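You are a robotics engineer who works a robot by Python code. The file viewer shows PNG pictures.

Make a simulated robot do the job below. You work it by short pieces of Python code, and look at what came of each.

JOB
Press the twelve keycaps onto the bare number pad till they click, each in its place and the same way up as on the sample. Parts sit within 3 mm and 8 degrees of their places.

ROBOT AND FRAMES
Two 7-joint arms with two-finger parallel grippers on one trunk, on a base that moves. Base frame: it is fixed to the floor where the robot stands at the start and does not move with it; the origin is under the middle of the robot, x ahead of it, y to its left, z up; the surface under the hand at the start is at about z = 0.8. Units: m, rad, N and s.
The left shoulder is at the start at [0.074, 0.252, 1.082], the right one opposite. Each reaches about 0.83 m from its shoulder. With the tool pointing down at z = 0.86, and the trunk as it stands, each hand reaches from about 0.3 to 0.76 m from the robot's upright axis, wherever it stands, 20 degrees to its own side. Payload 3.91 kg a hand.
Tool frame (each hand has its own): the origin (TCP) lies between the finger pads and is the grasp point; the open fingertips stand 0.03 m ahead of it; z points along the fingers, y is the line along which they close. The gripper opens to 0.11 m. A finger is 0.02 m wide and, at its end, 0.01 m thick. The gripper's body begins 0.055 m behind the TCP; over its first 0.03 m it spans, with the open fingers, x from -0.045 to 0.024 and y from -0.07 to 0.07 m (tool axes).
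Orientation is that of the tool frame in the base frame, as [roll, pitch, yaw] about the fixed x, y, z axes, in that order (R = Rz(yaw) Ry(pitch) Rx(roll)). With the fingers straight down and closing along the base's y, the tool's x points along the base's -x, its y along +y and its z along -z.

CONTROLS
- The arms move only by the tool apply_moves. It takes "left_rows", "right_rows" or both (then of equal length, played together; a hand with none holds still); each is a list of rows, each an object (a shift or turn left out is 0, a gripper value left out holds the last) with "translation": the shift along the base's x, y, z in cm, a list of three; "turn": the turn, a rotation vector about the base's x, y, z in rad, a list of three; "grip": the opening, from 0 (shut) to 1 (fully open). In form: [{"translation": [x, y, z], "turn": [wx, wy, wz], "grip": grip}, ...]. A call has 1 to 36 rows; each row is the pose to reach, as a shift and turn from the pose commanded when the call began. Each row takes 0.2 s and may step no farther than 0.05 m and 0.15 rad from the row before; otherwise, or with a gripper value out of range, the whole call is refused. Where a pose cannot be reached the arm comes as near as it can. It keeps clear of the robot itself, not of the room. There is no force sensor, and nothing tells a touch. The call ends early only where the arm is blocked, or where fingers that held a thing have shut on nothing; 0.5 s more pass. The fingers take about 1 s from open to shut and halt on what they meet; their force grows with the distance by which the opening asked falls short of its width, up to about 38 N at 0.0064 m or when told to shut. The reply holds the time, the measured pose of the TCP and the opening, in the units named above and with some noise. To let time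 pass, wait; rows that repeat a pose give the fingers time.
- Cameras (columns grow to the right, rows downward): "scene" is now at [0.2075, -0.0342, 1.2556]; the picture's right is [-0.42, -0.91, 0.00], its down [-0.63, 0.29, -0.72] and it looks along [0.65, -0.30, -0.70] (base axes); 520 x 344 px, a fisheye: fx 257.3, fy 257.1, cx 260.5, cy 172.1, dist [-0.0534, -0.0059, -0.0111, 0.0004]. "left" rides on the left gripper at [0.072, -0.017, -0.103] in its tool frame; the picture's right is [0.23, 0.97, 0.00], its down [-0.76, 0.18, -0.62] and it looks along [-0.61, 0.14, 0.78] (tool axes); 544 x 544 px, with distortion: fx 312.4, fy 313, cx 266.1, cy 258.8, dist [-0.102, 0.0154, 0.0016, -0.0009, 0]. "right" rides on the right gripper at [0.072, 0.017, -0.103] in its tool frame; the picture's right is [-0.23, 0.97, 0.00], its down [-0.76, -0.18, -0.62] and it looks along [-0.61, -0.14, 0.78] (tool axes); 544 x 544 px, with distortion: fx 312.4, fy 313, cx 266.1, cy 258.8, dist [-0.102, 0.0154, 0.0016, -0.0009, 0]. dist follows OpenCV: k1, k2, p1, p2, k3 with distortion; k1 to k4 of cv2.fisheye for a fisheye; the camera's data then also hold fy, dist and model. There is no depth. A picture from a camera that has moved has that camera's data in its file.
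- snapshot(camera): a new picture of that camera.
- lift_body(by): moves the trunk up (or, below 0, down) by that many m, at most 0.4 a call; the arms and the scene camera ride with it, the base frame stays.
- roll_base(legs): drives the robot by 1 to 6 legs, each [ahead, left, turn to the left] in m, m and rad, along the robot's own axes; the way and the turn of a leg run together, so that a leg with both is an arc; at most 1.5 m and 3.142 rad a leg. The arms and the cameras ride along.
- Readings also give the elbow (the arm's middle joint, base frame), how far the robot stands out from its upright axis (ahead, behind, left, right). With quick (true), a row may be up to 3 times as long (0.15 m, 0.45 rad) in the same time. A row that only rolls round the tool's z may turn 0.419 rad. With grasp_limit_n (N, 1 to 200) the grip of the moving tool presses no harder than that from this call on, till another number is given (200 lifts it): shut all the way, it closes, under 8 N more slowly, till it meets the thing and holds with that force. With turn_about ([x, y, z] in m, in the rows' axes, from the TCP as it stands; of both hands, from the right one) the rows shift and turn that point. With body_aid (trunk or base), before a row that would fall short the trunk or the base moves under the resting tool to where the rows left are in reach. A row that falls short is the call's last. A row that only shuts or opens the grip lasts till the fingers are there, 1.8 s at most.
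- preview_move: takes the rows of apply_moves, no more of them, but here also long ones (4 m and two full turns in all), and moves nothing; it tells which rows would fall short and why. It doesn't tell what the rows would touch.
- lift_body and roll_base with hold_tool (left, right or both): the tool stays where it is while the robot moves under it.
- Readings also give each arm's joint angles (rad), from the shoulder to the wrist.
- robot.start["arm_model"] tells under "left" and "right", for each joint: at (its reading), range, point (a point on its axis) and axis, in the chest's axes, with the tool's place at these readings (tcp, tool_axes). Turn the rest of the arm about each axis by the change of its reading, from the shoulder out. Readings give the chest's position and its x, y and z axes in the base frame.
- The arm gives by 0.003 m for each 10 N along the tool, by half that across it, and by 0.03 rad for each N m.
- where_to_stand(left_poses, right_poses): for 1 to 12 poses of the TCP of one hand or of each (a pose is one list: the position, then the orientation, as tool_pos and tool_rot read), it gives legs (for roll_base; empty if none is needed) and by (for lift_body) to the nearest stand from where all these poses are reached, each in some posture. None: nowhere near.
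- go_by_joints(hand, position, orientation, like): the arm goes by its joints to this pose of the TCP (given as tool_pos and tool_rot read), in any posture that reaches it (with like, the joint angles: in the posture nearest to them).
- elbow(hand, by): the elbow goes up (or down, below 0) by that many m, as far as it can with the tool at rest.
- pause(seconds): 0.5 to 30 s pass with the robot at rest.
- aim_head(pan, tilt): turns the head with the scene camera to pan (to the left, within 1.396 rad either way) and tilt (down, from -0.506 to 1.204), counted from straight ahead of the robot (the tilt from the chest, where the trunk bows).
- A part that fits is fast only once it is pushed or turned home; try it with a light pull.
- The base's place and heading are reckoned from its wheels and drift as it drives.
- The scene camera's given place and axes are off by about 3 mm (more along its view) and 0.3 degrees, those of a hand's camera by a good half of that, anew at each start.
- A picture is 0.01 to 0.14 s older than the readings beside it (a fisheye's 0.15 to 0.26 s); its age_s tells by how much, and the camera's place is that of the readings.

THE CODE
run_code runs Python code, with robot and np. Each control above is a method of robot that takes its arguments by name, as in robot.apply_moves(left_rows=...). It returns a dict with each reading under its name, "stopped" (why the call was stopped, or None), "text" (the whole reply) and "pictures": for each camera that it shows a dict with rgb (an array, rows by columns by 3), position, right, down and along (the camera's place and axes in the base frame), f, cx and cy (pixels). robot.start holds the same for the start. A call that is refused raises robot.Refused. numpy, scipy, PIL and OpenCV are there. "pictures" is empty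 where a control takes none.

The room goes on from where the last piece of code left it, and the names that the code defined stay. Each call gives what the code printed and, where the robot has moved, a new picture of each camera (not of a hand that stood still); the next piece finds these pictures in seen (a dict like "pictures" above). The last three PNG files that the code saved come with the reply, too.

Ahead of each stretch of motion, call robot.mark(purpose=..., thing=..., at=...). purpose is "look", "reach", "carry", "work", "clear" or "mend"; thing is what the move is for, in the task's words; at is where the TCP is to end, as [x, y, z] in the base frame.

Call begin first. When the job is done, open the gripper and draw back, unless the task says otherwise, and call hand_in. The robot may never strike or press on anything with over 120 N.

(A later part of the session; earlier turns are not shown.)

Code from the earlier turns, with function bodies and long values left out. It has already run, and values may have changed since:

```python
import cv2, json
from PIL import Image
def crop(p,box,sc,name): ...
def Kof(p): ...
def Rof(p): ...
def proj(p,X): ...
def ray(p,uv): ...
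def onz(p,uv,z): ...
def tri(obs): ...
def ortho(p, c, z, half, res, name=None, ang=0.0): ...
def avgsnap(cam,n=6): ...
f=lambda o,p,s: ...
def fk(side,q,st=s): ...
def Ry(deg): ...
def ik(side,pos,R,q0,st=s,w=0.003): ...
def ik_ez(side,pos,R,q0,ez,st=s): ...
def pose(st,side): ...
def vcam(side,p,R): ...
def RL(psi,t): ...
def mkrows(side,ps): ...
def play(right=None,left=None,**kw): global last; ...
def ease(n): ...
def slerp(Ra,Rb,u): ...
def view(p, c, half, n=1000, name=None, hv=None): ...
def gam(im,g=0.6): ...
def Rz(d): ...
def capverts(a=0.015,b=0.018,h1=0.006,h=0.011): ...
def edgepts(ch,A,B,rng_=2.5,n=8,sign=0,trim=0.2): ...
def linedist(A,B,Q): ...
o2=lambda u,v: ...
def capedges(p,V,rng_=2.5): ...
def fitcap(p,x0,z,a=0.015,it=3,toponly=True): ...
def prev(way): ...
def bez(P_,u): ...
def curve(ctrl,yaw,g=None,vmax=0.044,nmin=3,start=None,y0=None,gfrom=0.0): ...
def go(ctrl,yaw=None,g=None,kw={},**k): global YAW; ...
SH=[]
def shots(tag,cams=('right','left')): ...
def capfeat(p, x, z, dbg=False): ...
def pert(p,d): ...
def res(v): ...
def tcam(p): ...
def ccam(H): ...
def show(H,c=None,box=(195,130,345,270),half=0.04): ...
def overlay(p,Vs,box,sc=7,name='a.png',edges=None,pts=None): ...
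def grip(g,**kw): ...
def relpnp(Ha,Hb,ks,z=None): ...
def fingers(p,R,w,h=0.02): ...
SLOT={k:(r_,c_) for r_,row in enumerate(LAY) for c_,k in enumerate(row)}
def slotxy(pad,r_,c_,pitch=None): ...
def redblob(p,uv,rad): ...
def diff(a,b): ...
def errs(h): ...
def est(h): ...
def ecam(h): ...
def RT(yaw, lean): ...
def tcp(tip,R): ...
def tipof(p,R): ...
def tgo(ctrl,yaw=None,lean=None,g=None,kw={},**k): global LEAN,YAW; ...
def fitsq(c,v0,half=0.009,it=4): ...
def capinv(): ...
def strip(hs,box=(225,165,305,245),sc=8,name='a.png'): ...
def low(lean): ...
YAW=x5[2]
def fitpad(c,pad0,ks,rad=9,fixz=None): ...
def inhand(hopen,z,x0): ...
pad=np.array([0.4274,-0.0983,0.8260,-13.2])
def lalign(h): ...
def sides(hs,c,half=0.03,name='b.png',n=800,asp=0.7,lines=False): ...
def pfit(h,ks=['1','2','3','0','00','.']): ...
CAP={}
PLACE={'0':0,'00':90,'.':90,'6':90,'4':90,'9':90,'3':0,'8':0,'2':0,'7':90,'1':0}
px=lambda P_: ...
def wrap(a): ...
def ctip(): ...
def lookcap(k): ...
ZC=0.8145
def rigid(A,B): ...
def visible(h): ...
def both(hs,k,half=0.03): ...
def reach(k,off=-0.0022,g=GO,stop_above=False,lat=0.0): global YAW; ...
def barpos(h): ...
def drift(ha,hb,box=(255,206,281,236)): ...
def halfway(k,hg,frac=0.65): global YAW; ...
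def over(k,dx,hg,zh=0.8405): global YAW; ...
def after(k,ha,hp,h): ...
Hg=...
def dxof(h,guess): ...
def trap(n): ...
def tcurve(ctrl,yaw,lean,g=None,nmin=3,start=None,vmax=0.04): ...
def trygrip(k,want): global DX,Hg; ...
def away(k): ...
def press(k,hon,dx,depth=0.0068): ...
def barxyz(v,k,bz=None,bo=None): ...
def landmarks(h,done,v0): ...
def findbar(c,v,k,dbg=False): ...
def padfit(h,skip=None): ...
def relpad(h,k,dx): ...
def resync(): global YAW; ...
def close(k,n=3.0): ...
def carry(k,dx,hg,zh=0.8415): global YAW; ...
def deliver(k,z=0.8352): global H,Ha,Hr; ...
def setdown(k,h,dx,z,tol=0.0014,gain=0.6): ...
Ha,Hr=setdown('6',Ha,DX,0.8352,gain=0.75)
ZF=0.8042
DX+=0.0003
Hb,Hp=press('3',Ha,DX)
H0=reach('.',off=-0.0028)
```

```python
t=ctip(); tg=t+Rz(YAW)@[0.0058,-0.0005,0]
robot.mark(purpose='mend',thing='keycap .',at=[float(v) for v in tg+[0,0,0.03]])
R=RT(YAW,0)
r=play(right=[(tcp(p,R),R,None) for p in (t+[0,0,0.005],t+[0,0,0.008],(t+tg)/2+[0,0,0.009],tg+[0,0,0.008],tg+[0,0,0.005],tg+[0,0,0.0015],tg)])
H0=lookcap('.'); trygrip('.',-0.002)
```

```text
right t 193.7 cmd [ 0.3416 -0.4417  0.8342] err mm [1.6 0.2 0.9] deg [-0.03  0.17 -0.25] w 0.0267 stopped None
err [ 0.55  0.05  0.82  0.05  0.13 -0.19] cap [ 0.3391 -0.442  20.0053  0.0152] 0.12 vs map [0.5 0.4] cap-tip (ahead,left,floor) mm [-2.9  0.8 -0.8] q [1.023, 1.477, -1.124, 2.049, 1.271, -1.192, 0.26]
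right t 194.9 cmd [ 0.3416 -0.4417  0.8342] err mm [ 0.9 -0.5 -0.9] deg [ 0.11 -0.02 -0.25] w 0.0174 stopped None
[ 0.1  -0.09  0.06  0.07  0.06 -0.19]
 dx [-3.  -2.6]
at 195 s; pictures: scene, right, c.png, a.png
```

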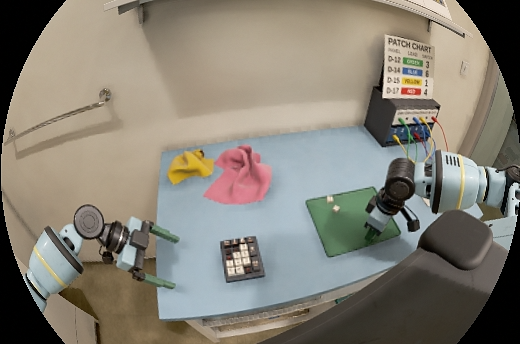

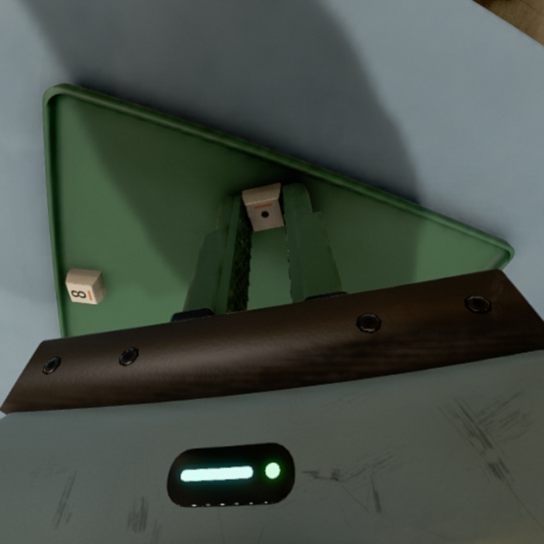

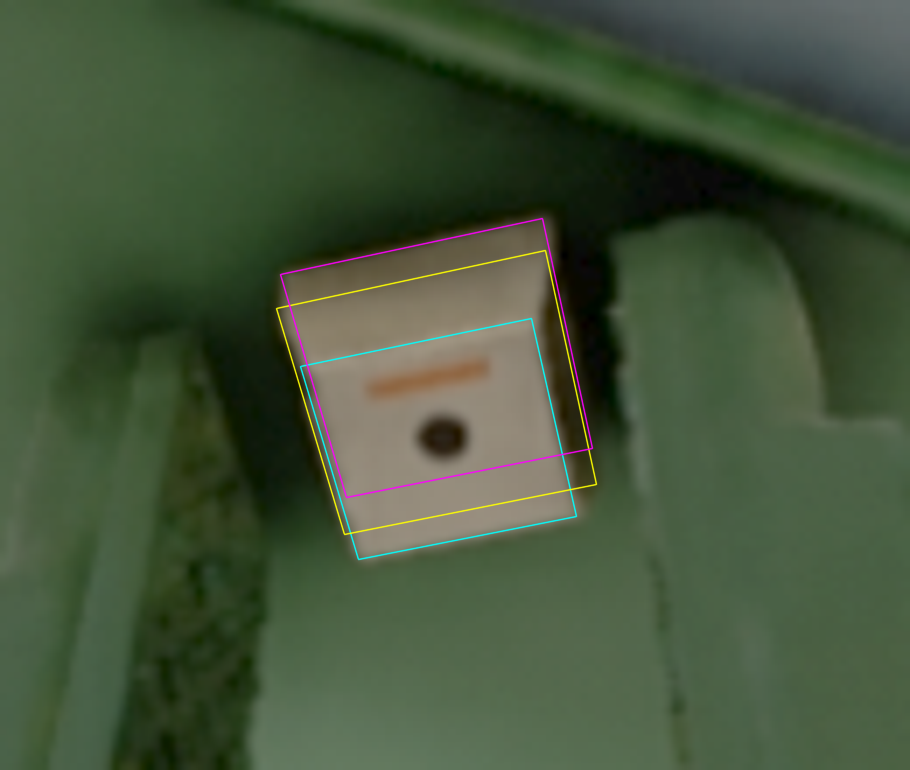

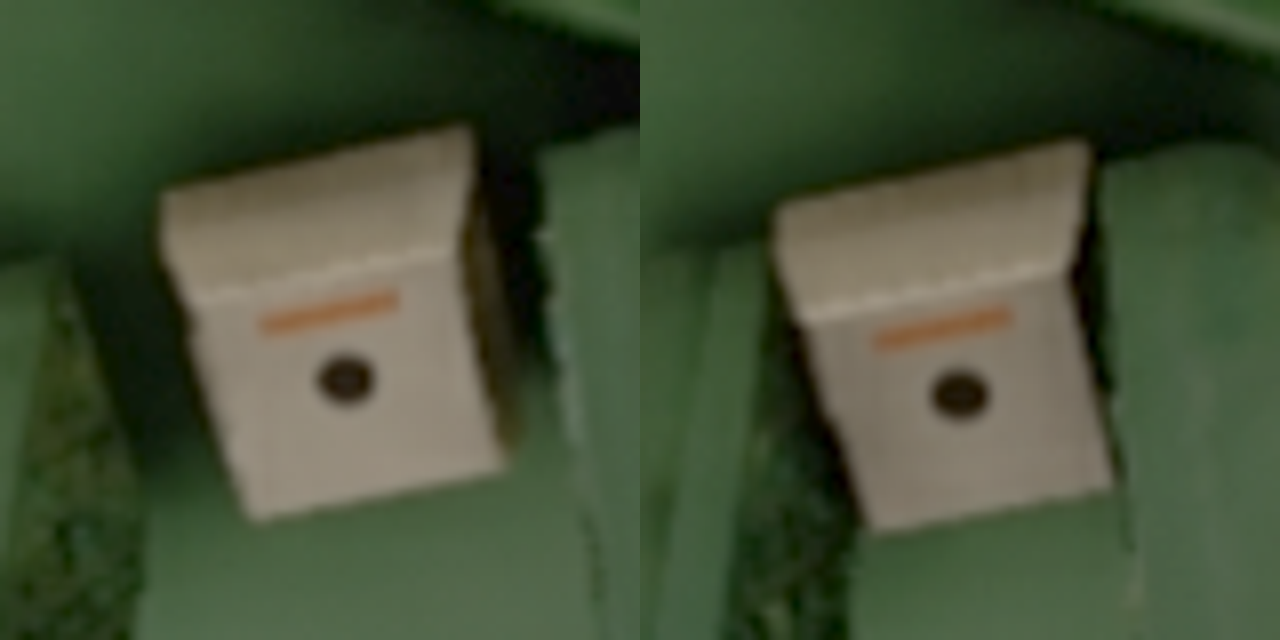

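```python
def halfway(k,hg,frac=0.65):
    global YAW
    yaw=pad[3]+PLACE[k]; t=ctip(); tg=slotxy(pad,*SLOT[k]); R=RT(YAW,0)
    robot.mark(purpose='carry',thing='keycap '+k,at=[float(tg[0]),float(tg[1]),0.865])
    t1=t+[0,0,0.014]; ym=YAW+(yaw-YAW)*frac; u=(-0.26-t[1])/(tg[1]-t[1]); m=t+(tg-t)*u
    rows=[(tcp(t+[0,0,d],R),R,None) for d in (0.0015,0.006,0.014)]+tcurve([np.r_[t[:2],0.835],[m[0],m[1],0.828]],ym,0,nmin=5,start=(t1,YAW,0),vmax=0.047)
    r=play(right=rows); YAW=ym; assert not r['stopped']
    h=shots('mid'+k); h['drift']=drift(hg,h); print(' drift',h['drift']); return h
DX+=0.0003
Hm=halfway('.',Hg); strip([Hg,Hm],name='c.png')
if np.abs(Hm['drift'][1]).max()<1.0:
    H=over('.',DX,Hg,zh=0.8415)
    if np.abs(H['drift'][1]).max()<1.8:
        Ha,Hr=setdown('.',H,DX,0.8351); both([h for h in (Ha,Hr) if h],'.')
```

```text
right t 196.2 cmd [ 0.371 -0.26   0.858] err mm [ -28.6 -178.    -6.5] deg [-0.02 -0.12 19.51] w 0.0036 stopped stopped in row 5 (right hand): the held thing left the tool; the commanded pose is now the measured one
time_s: 196.2
left_tool_pos: [0.4685, 0.0609, 0.8709]
left_tool_rot: [-3.138, 0.784, 1.229]
left_gripper_width: 0.1098
left_joint angles: [1.379, 0.578, -1.272, 1.536, 1.822, -1.157, -1.19]
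left_elbow: [0.3052, 0.408, 1.0346]
right_tool_pos: [0.3424, -0.438, 0.8515]
right_tool_rot: [-3.141, 0.002, -2.827]
right_gripper_width: 0.0036
right_joint angles: [1.04, 1.492, -1.101, 2.084, 1.29, -1.227, 0.309]
right_elbow: [0.0934, -0.5831, 1.1537]
right joints allow a turn about the tool's z of: [2.618, -3.316]
trunk travel left (down, up): [-0.444, 0.07]
robot x, y, heading: [-0.0019, -0.0031, 0.002]
stands out: [0.573, 0.28, 0.486, 0.65]
chest position: [0.0304, 0.0002, 1.1937]
chest axes: [[0.9304, 0.0, -0.3667], [0.0, 1.0, 0.0], [0.3667, 0.0, 0.9304]]
head pan, tilt: [-0.431, 0.77]
stopped in row 5 (right hand): the held thing left the tool; the commanded pose is now the measured one
Traceback (most recent call last):
  File "code82", line 11, in <module>
    Hm=halfway('.',Hg); strip([Hg,Hm],name='c.png')
  File "code82", line 8, in halfway
    r=play(right=rows); YAW=ym; assert not r['stopped']
                                       ^^^^^^^^^^^^^^^^
AssertionError
at 196 s; pictures: scene, right
```

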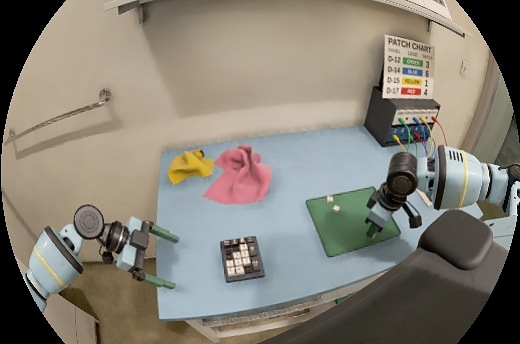

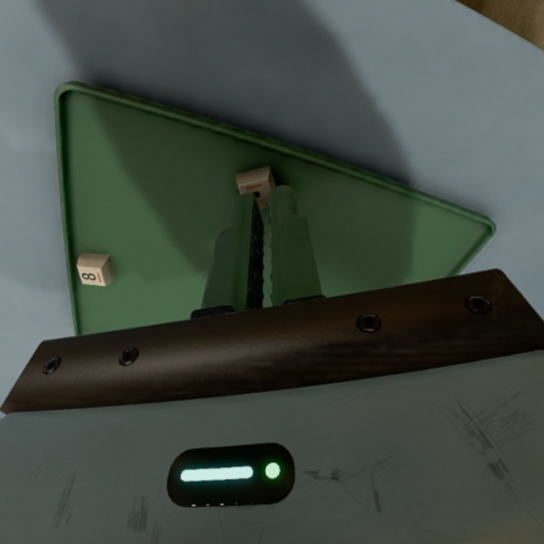

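```python
resync()
robot.mark(purpose='mend',thing='keycap .',at=[0.338,-0.442,0.8335])
r=grip(0.0235/0.11)
H0=lookcap('.')
x=H0['x']; cc=x[:2]; rs=0.00008; im=gam(ortho(ecam(H0),cc,0.8085,0.04,rs)).copy(); n=im.shape[0]
tg=np.r_[x[:2],ZF]+Rz(x[2])@[-0.0013,-0.0005,0]
cv2.polylines(im,[px(capverts()[8:]@Rz(x[2]).T+[x[0],x[1],0])],True,(255,0,255),1)
for V in fingers(tg,Ry(x[2]),0.0235): cv2.polylines(im,[px(V)],True,(0,255,255),1)
Image.fromarray(im).save('a.png')
for h in SH:
    if h['tag'].startswith('grip') and h['tag'] not in ('grip5c','grip5d','grip5e'):
        p,R=est(h); print(h['tag'],round(h['yaw']),h['read']['right_gripper_width'],tipof(p,R),'tilt in tool axes',np.degrees(R[2,:2]).round(2))
```

```text
resync [ 0.3423 -0.4376  0.8516] 18.09732168602726
right t 197.0 cmd [ 0.3423 -0.4376  0.8516] err mm [ 0.  -0.3  0. ] deg [-0.   -0.02 -0.07] w 0.024 stopped None
err [-0.25  0.31  0.03  0.02  0.02 -0.02] cap [ 0.3392 -0.4434 20.7912  0.0152] 0.21 vs map [ 0.6 -1.1] cap-tip (ahead,left,floor) mm [ -4.7  -5.  -17.4] q [1.038, 1.492, -1.1, 2.086, 1.29, -1.227, 0.311]
grip5 -32 0.0145 [ 0.3389 -0.4825  0.8135] tilt in tool axes [-0.27 -0.08]
grip5b -32 0.0172 [ 0.3371 -0.482   0.8074] tilt in tool axes [-0.08 -0.  ]
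grip5f 43 0.0175 [ 0.4235 -0.2571  0.8   ] tilt in tool axes [ 0.21 -0.4 ]
grip0 124 0.0176 [ 0.3741 -0.3948  0.8043] tilt in tool axes [ 0.05 -0.  ]
grip1 112 0.0175 [ 0.4274 -0.3906  0.8042] tilt in tool axes [-0.05 -0.28]
grip00 -29 0.0178 [ 0.453  -0.497   0.8047] tilt in tool axes [-0.07  0.02]
grip6 -93 0.0179 [ 0.3651 -0.5262  0.804 ] tilt in tool axes [-0.03 -0.17]
grip6 -6 0.0179 [ 0.4665 -0.5449  0.8048] tilt in tool axes [ 0.09 -0.01]
grip6 -6 0.0176 [ 0.4665 -0.5441  0.8046] tilt in tool axes [-0.06 -0.01]
grip2 -6 0.0177 [ 0.4751 -0.3645  0.8037] tilt in tool axes [-0.08 -0.03]
grip3 89 0.0175 [ 0.4278 -0.439   0.8041] tilt in tool axes [-0.07  0.16]
grip. 20 0.0174 [ 0.3416 -0.4418  0.8043] tilt in tool axes [0.03 0.08]
at 197 s; pictures: scene, right, c.png, a.png
```

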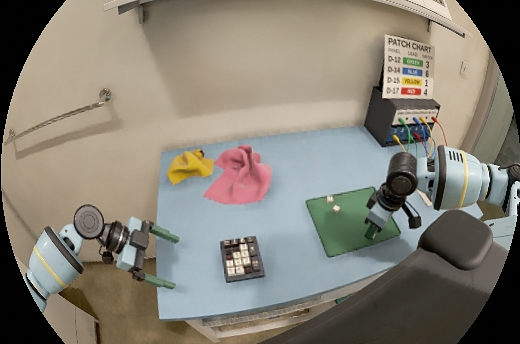

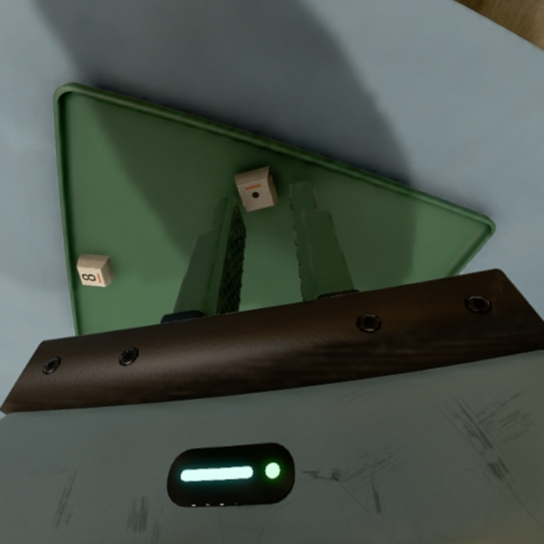

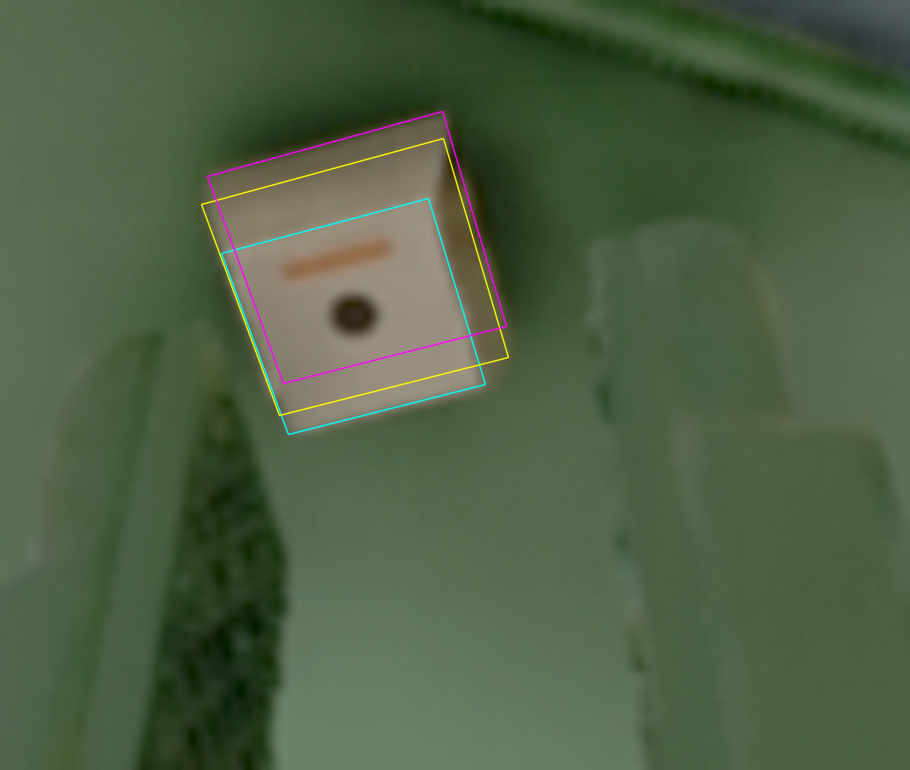

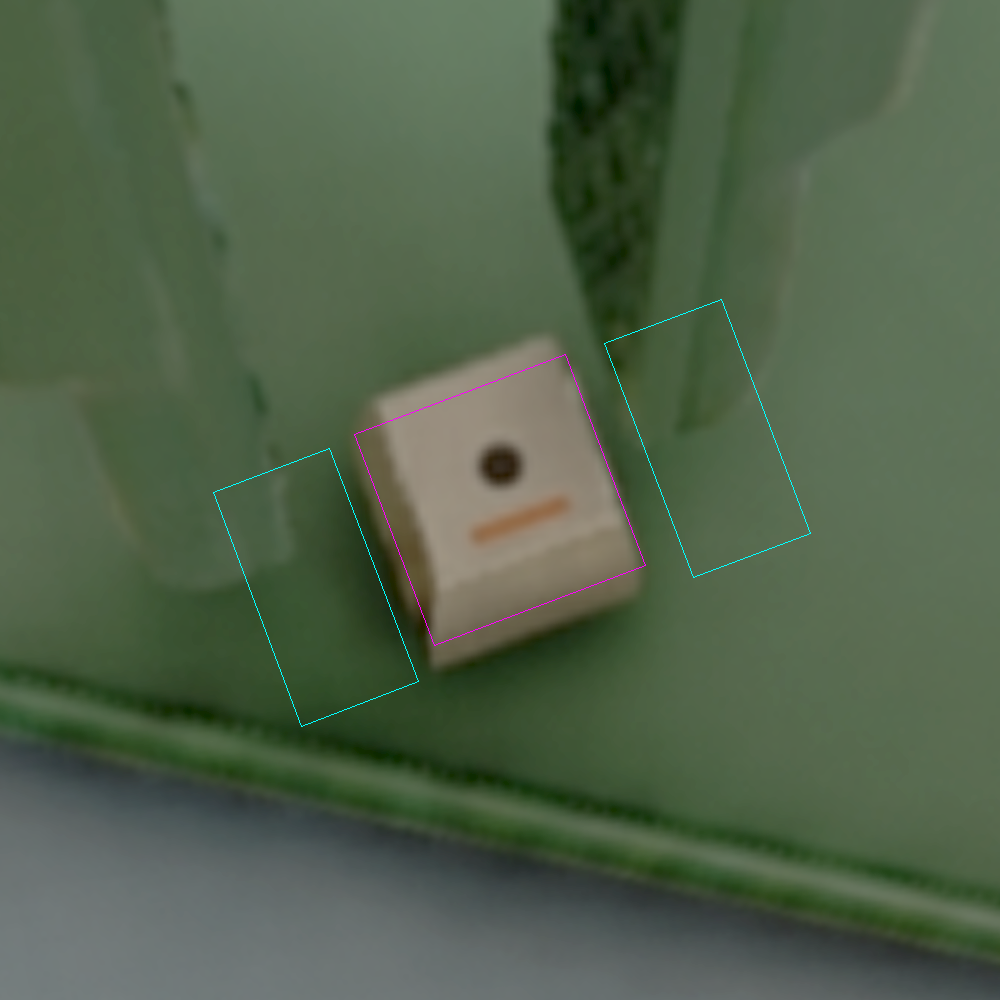

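```python
CAP['.']=H0['x'][:3].copy()
t=ctip(); tg=t+Rz(YAW)@[H0['d'][0]-0.0010,H0['d'][1]-0.0003,0]; tg[2]=0.8175
r=tgo([np.r_[tg[:2],0.821],tg],20.5,nmin=3)
H0=lookcap('.')
tg=ctip()+0.7*(Rz(YAW)@[H0['d'][0]-0.0012,H0['d'][1]-0.0003,0]); tg[2]=0.8036
r=tgo([np.r_[tg[:2],0.814],tg],nmin=4)
H0=lookcap('.'); trygrip('.',0.0012)
```

```text
right t 198.0 cmd [ 0.3386 -0.4444  0.8475] err mm [-0.1 -0.2 -0.2] deg [-0.01 -0.07 -0.07] w 0.024 stopped None
err [ 0.21 -0.08 -0.03  0.03 -0.08 -0.11] cap [ 0.3396 -0.4437 20.2204  0.0151] 0.33 vs map [ 0.5 -0.3] cap-tip (ahead,left,floor) mm [  1.    0.4 -13.3] q [1.026, 1.508, -1.108, 2.075, 1.292, -1.199, 0.251]
right t 199.2 cmd [ 0.3384 -0.4444  0.8336] err mm [0.6 1.2 0.2] deg [-0.01 -0.07 -0.07] w 0.0238 stopped None
err [-0.85  1.1   0.48  0.02 -0.08 -0.13] cap [ 0.3391 -0.4429 19.4505  0.015 ] 0.27 vs map [-0.1  0.6] cap-tip (ahead,left,floor) mm [ 1.5 -0.1  0.1] q [1.005, 1.491, -1.121, 2.058, 1.267, -1.175, 0.257]
right t 200.6 cmd [ 0.3384 -0.4444  0.8336] err mm [0.5 1.3 0.3] deg [ 0.01 -0.12 -0.07] w 0.0172 stopped None
[-0.94  1.23  0.56  0.05 -0.13 -0.07]
 dx [1.5 2. ]
at 201 s; pictures: scene, right, c.png, a.png
```

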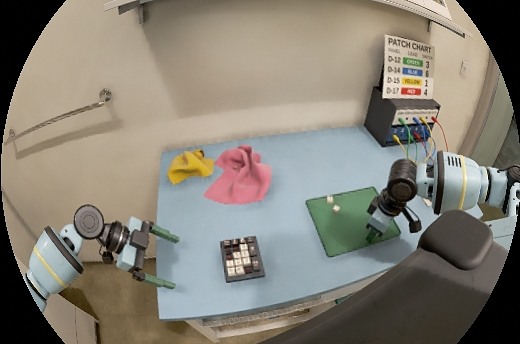

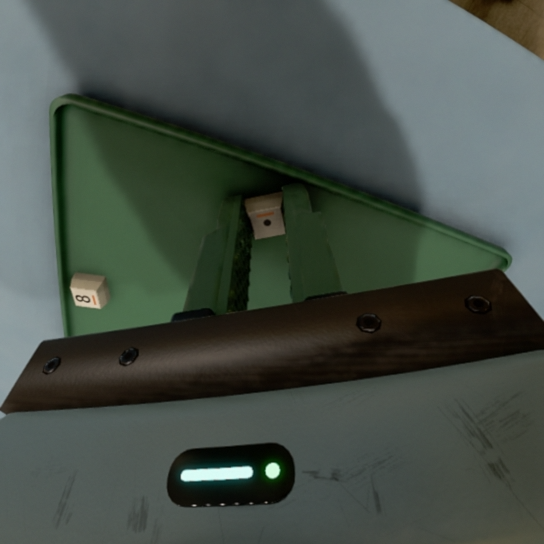

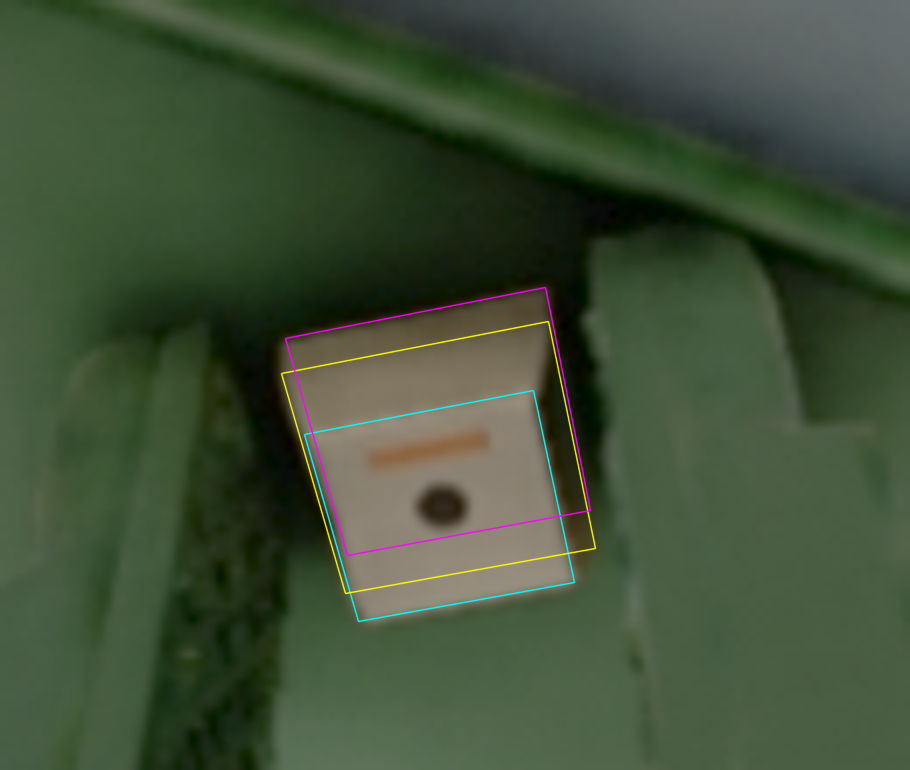

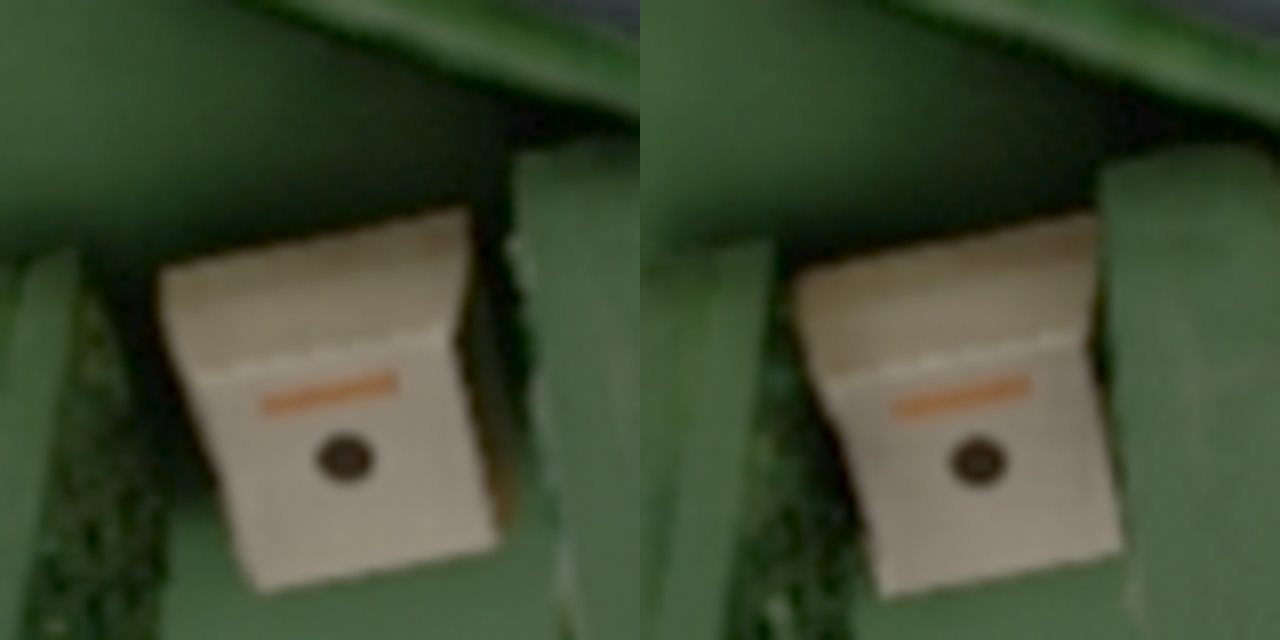

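```python
def liftoff(k,hg):
    t=ctip(); R=RT(YAW,0); tg=slotxy(pad,*SLOT[k])
    robot.mark(purpose='carry',thing='keycap '+k,at=[float(tg[0]),float(tg[1]),0.865])
    r=play(right=[(tcp(t+[0,0,d],R),R,None) for d in (0.001,0.0025,0.004)]); assert not r['stopped']
    h=shots('lift'+k); h['drift']=drift(hg,h); print(' drift',h['drift']); return h
Hl=liftoff('.',Hg); strip([Hg,Hl],sc=10)
```

```text
right t 201.5 cmd [ 0.3384 -0.4444  0.8376] err mm [ 0.7  0.3 -0.2] deg [-0.01 -0.07 -0.07] w 0.0177 stopped None
 drift (0.99, array([ 0.44, -0.44]))
at 202 s; pictures: scene, right, a.png
```

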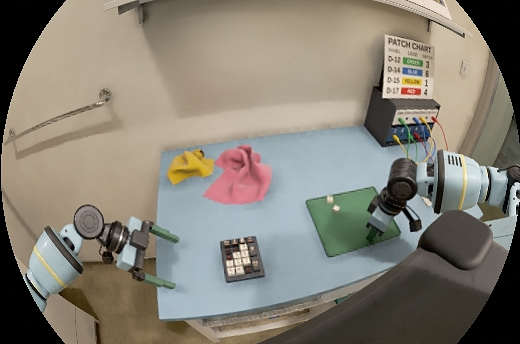

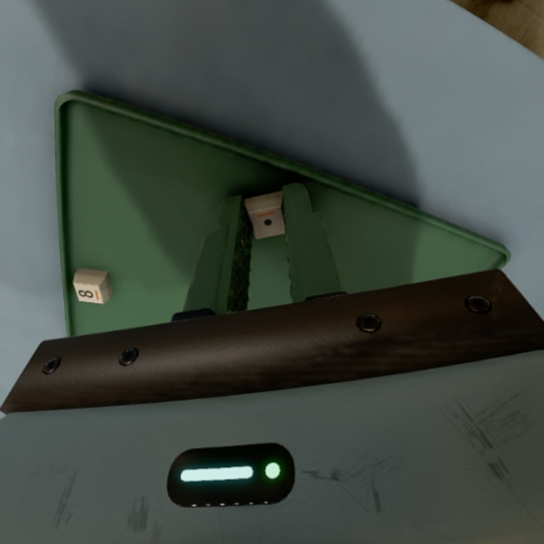

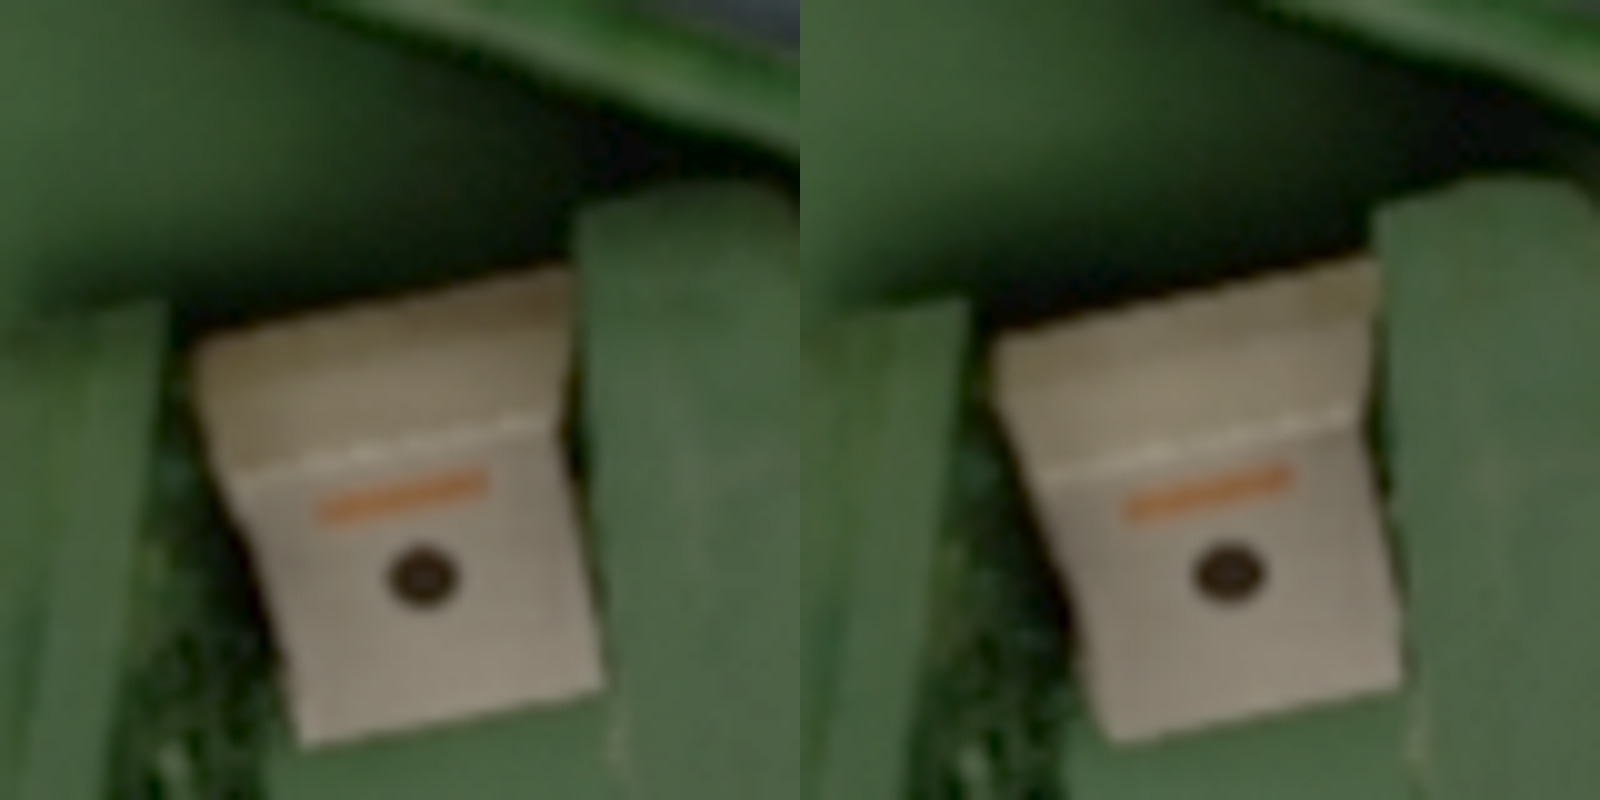

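```python
def carry(k,dx,hg,zh=0.8415):
    global YAW
    yaw=pad[3]+PLACE[k]; t=ctip(); tg=slotxy(pad,*SLOT[k])-Rz(yaw)@[dx,0,0]+([0.001,-0.001,0] if PLACE[k] else [-0.0005,0.0003,0]); tg[2]=zh; R=RT(YAW,0)
    robot.mark(purpose='carry',thing='keycap '+k,at=[float(tg[0]),float(tg[1]),0.865])
    t1=t+[0,0,0.011]
    rows=[(tcp(t+[0,0,d],R),R,None) for d in (0.004,0.011)]+tcurve([np.r_[t[:2],0.85],np.r_[tg[:2],0.86],tg],yaw,0,nmin=9,start=(t1,YAW,0),vmax=0.047)
    pv=robot.preview_move(right_rows=mkrows('right',rows))['text']
    assert pv.startswith('every'),pv
    r=play(right=rows); YAW=yaw
    assert not r['stopped']
    h=shots('over'+k); h['drift']=drift(hg,h); print(' drift',h['drift']); h['dd']=relpad(h,k,dx)
    return h
Hg=Hl; DX=dxof(Hg,DX)+0.0004
deliver('.',0.8350)
```

```text
dx [1.4 1.8]
right t 205.2 cmd [ 0.3929 -0.1095  0.8715] err mm [ 1.6 -0.8 -0.7] deg [ 0.09 -0.02 -0.01] w 0.0177 stopped None
 drift (0.85, array([-0.12, -0.26]))
  pad [ 0.  -0.1  0.  -0.1] 0.08 ['N', '-', '0', '1', '6'] ['7', '4'] slot-cap mm [-0.6  0.1] tip z 0.8414
right t 206.1 cmd [ 0.3925 -0.1095  0.865 ] err mm [0.8 0.6 0.2] deg [ 0.03 -0.01 -0.01] w 0.0177 stopped None
  pad [ 0.8 -0.3 -0.   0.1] 0.14 ['0', '1', '6'] ['7', '4'] slot-cap mm [ 1.2 -1.1] tip z 0.8352
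right t 206.7 cmd [ 0.3925 -0.1095  0.865 ] err mm [0.8 0.7 0.2] deg [ 0.09 -0.02 -0.01] w 0.0225 stopped None
at 207 s; pictures: scene, right, a.png, b.png
```

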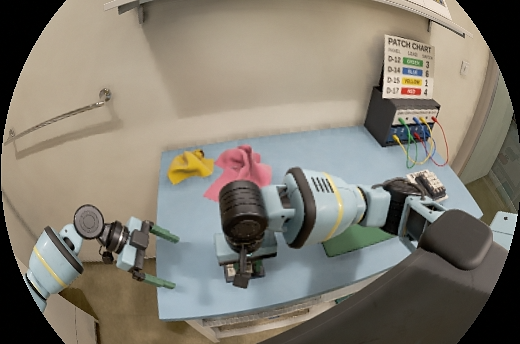

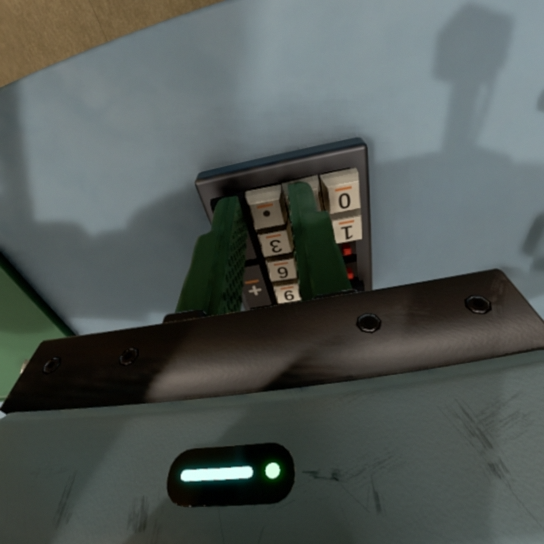

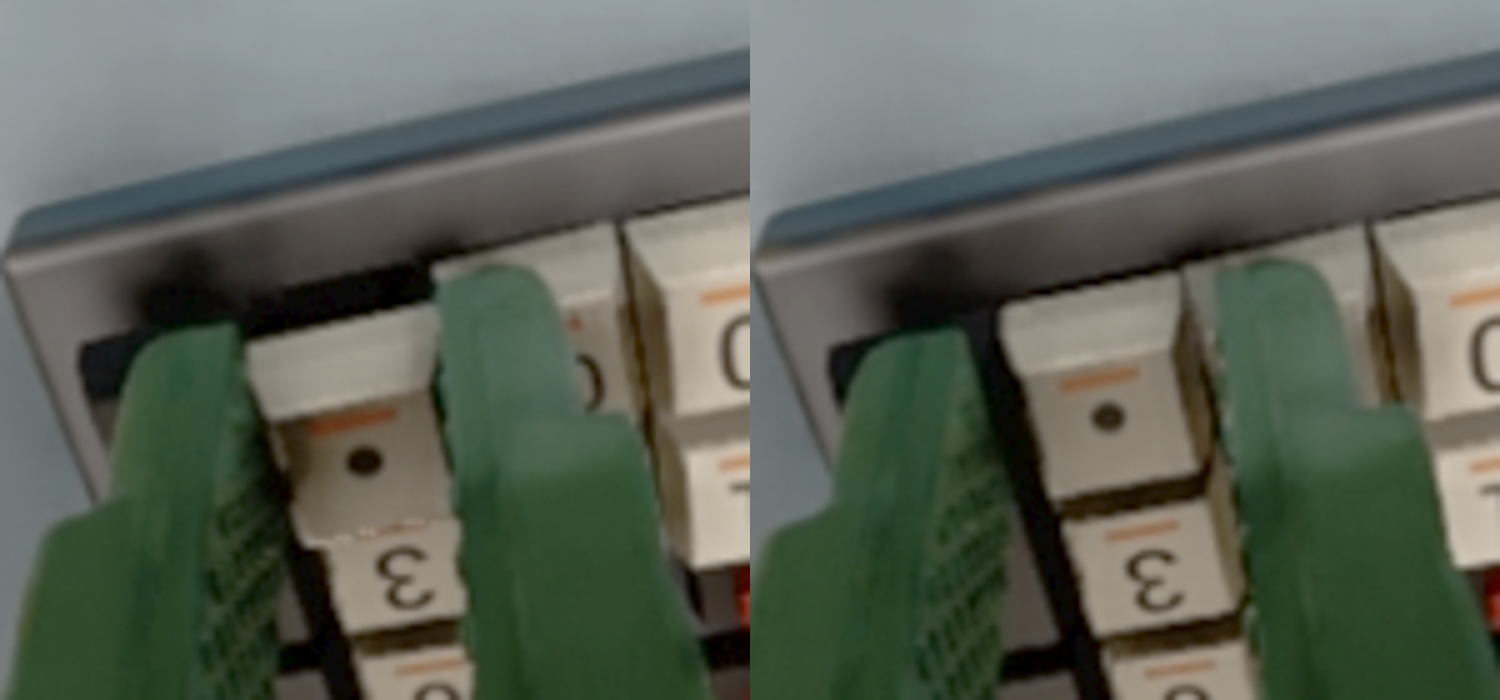

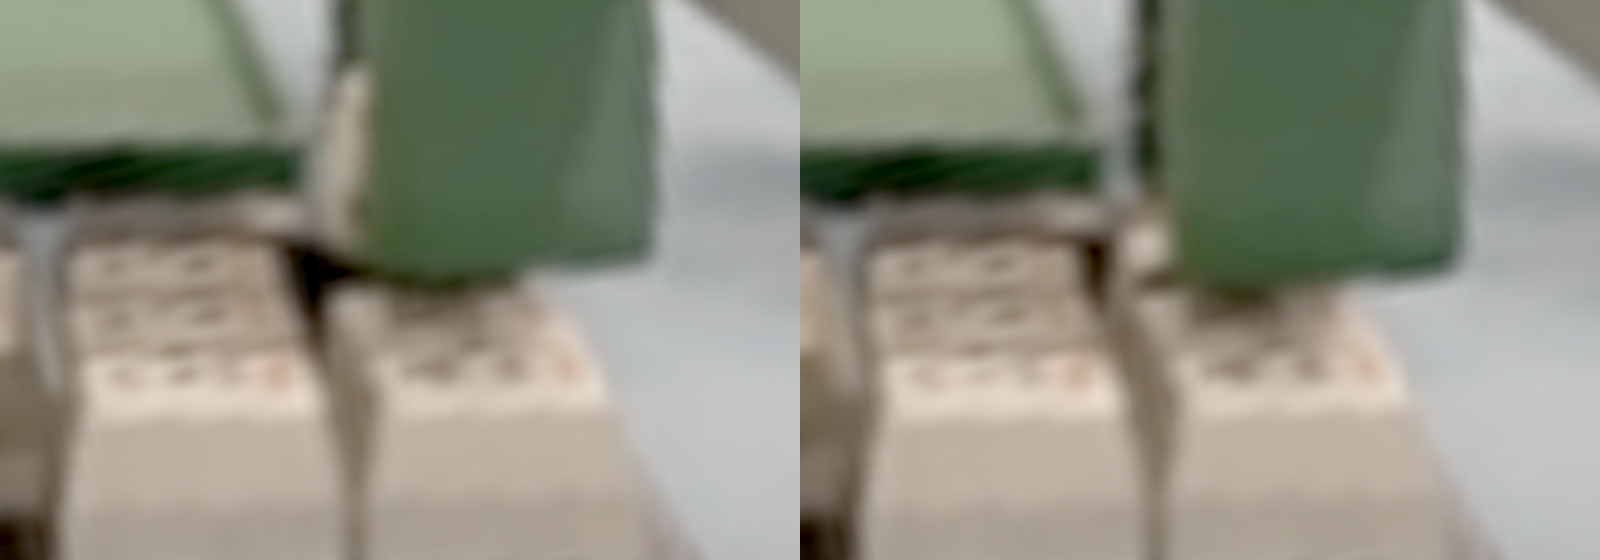

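```python
Hb,Hp=press('.',Ha,DX)
ZF=0.8039
H0=reach('8',off=-0.0035)
after('.',Hb,Hp,H0)
trygrip('8',0.0028)
```

```text
right t 208.3 cmd [ 0.3941 -0.1104  0.87  ] err mm [ 2.4 -0.7  0. ] deg [ 0.09 -0.02 -0.01] w 0.0003 stopped None
  pad [ 0.7 -0.5  1.5  0.1] 0.06 ['N', '/', '5', '0', '1', '00', '2'] ['7', '4'] slot-cap mm [0.3 0.2] tip z 0.8414
 aim shift [-1.2  0.3  0. ]
right t 209.4 cmd [ 0.3935 -0.1101  0.8562] err mm [0.4 0.7 6.2] deg [-0.   -0.41 -0.07] w 0.0003 stopped None
  pad [ 0.3 -0.1  1.   0.2] 0.13 ['5', '0', '1', '00', '2'] ['7', '4'] slot-cap mm [ 0.9 -1.1] tip z 0.833
right t 214.7 cmd [ 0.4022 -0.5379  0.8339] err mm [ 0.1 -0.6  1. ] deg [ 0.17 -0.04  0.02] w 0.0267 stopped None
err [ 0.42 -0.34  0.18  0.18  0.03  0.12] cap [  0.4016  -0.5403 -92.0202   0.0152] 0.2 vs map [-0.5  1.1] cap-tip (ahead,left,floor) mm [ 2.2 -1.  -0.2] q [0.934, 1.374, -0.887, 1.628, 1.381, -1.267, 1.822]
right t 216.3 cmd [ 0.4022 -0.5379  0.8339] err mm [ 0.1 -0.4  1. ] deg [0.   0.03 0.07] w 0.0172 stopped None
[ 0.26 -0.18  0.23  0.06  0.02  0.14]
 dx [2.2 2.6]
at 216 s; pictures: scene, right, c.png, b.png, a.png
```

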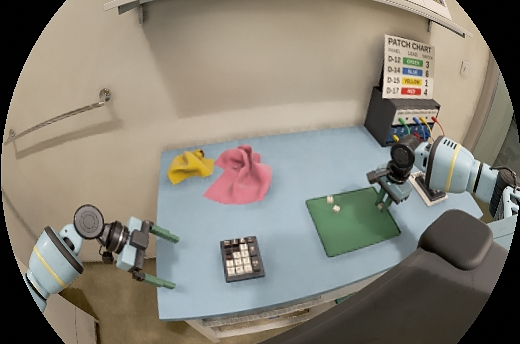

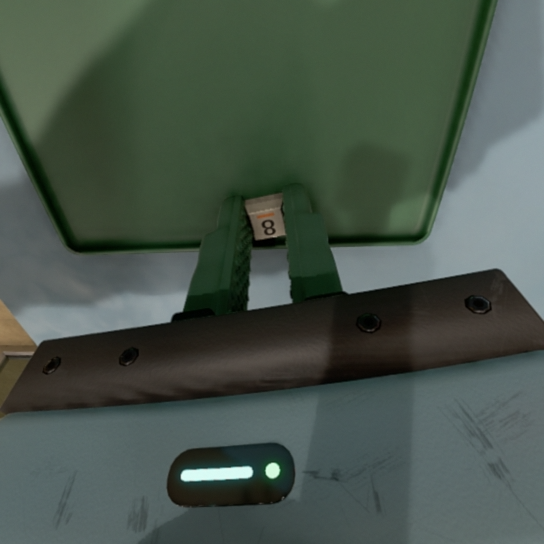

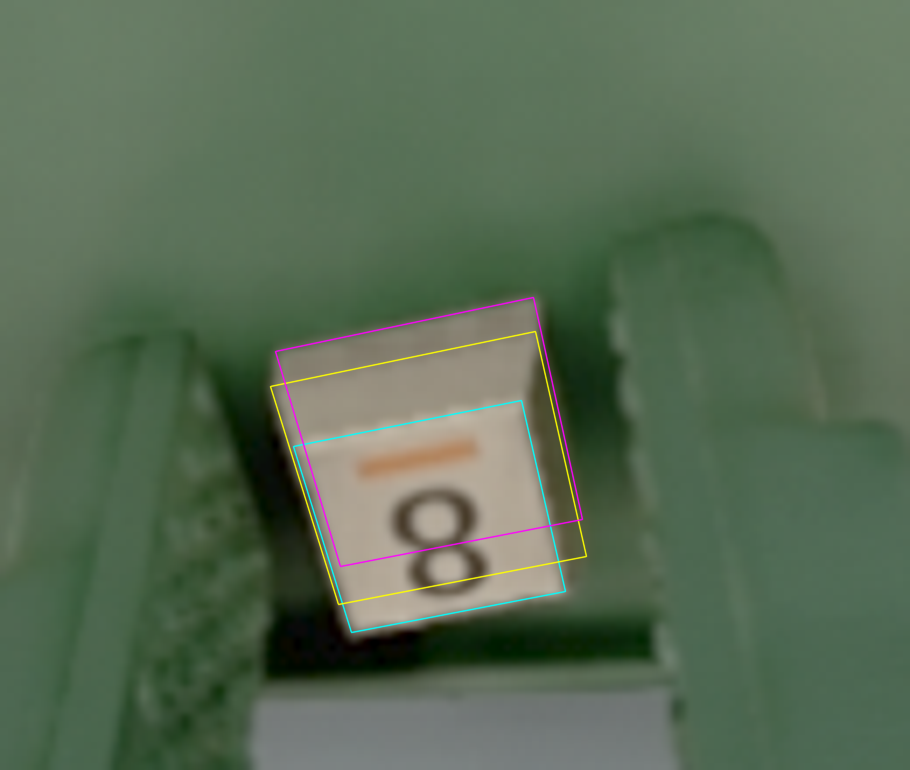

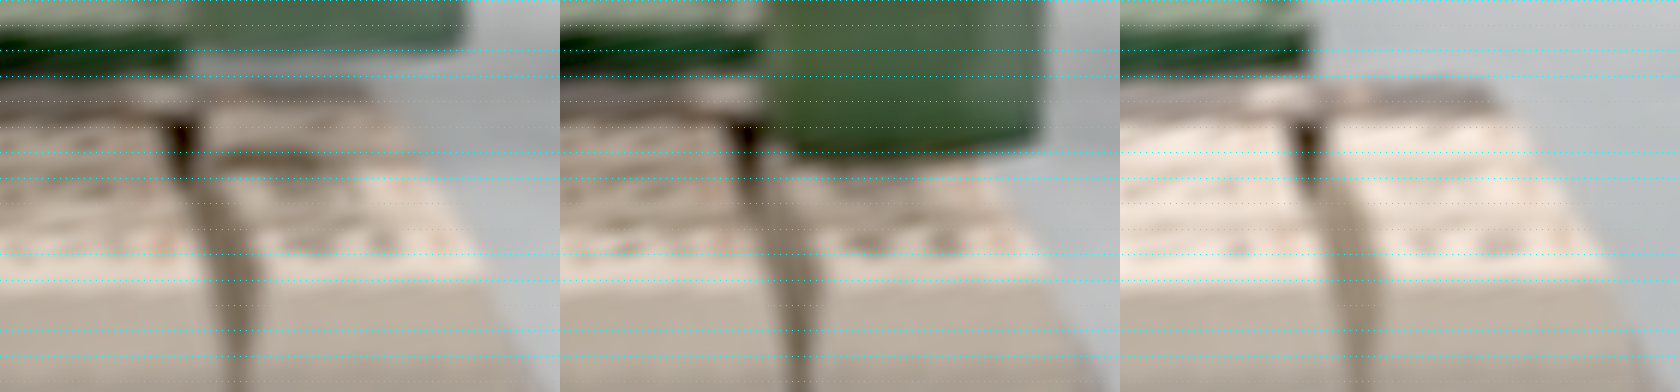

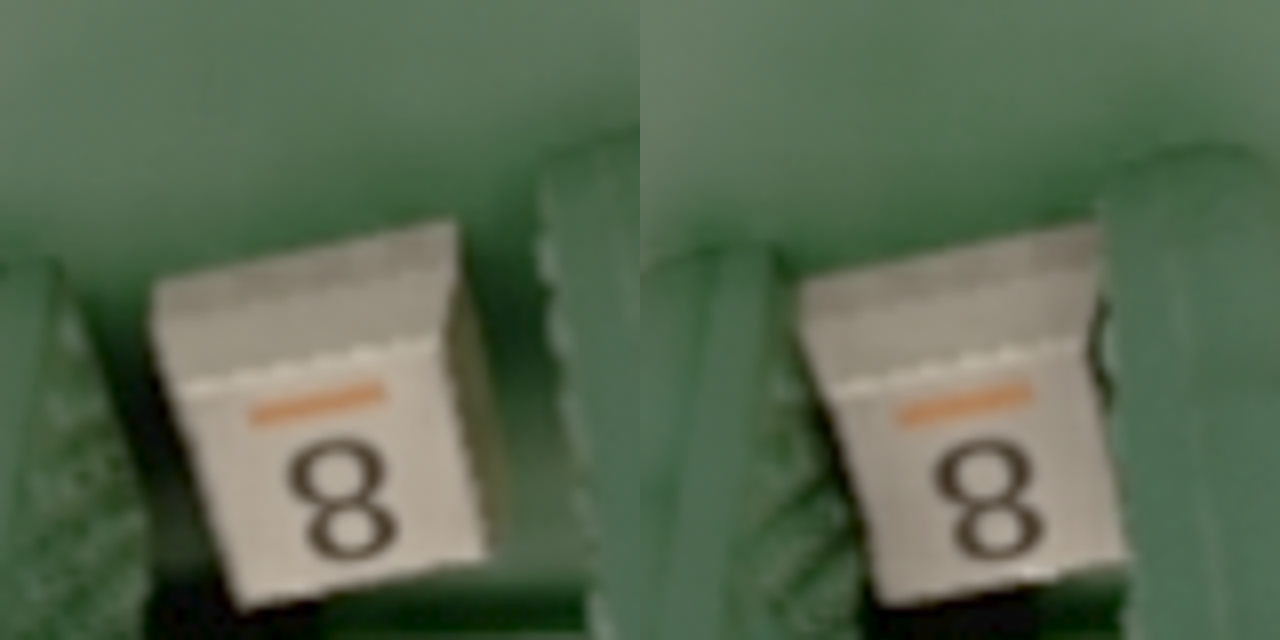

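```python
Hl=liftoff('8',Hg)
```

```text
right t 217.2 cmd [ 0.4022 -0.5379  0.8379] err mm [ 0.7  0.1 -1. ] deg [0.   0.03 0.07] w 0.0175 stopped None
 drift (0.99, array([ 0.5 , -0.42]))
at 217 s; pictures: scene, right
```

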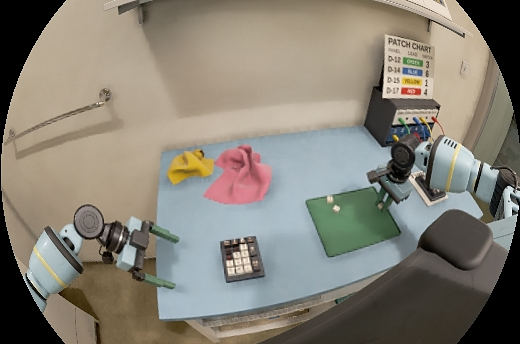

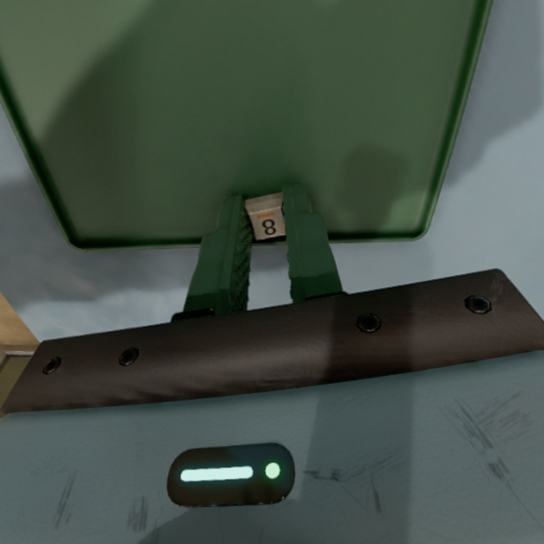

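```python
print(PLACE, SLOT)
Hg=Hl; DX=dxof(Hg,DX)+0.0004; print(DX); deliver('8',0.8350)
```

```text
{'0': 0, '00': 90, '.': 0, '6': 90, '4': 0, '9': 90, '3': 0, '8': 0, '2': 0, '7': 90, '1': 0} {'7': (0, 0), '8': (0, 1), '9': (0, 2), '4': (1, 0), '5': (1, 1), '6': (1, 2), '1': (2, 0), '2': (2, 1), '3': (2, 2), '0': (3, 0), '00': (3, 1), '.': (3, 2)}
 dx [1.9 2.5]
0.002589659357328274
right t 221.7 cmd [ 0.4521 -0.1039  0.8715] err mm [0.2 1.3 0.1] deg [ 0.06  0.1  -0.13] w 0.0175 stopped None
 drift (0.93, array([-0.01, -0.02]))
  pad [ 0.3 -0.1  0.7 -0. ] 0.08 ['+', 'E', '5', '0', '1', '00', '6', '2', '3', '.'] ['4'] slot-cap mm [ 1.  -1.1] tip z 0.8414
right t 222.7 cmd [ 0.4527 -0.1045  0.865 ] err mm [ 1.   0.9 -0.3] deg [ 0.06  0.1  -0.24] w 0.0175 stopped None
  pad [ 0.6  0.1  1.  -0.1] 0.09 ['/', '+', 'E', '5', '0', '1', '00', '6', '2', '3', '.'] ['4'] slot-cap mm [0. 0.] tip z 0.8343
right t 223.3 cmd [ 0.4527 -0.1045  0.865 ] err mm [1.  1.2 0.2] deg [ 0.08 -0.08  0.16] w 0.0225 stopped None
at 223 s; pictures: scene, right, a.png, b.png
```

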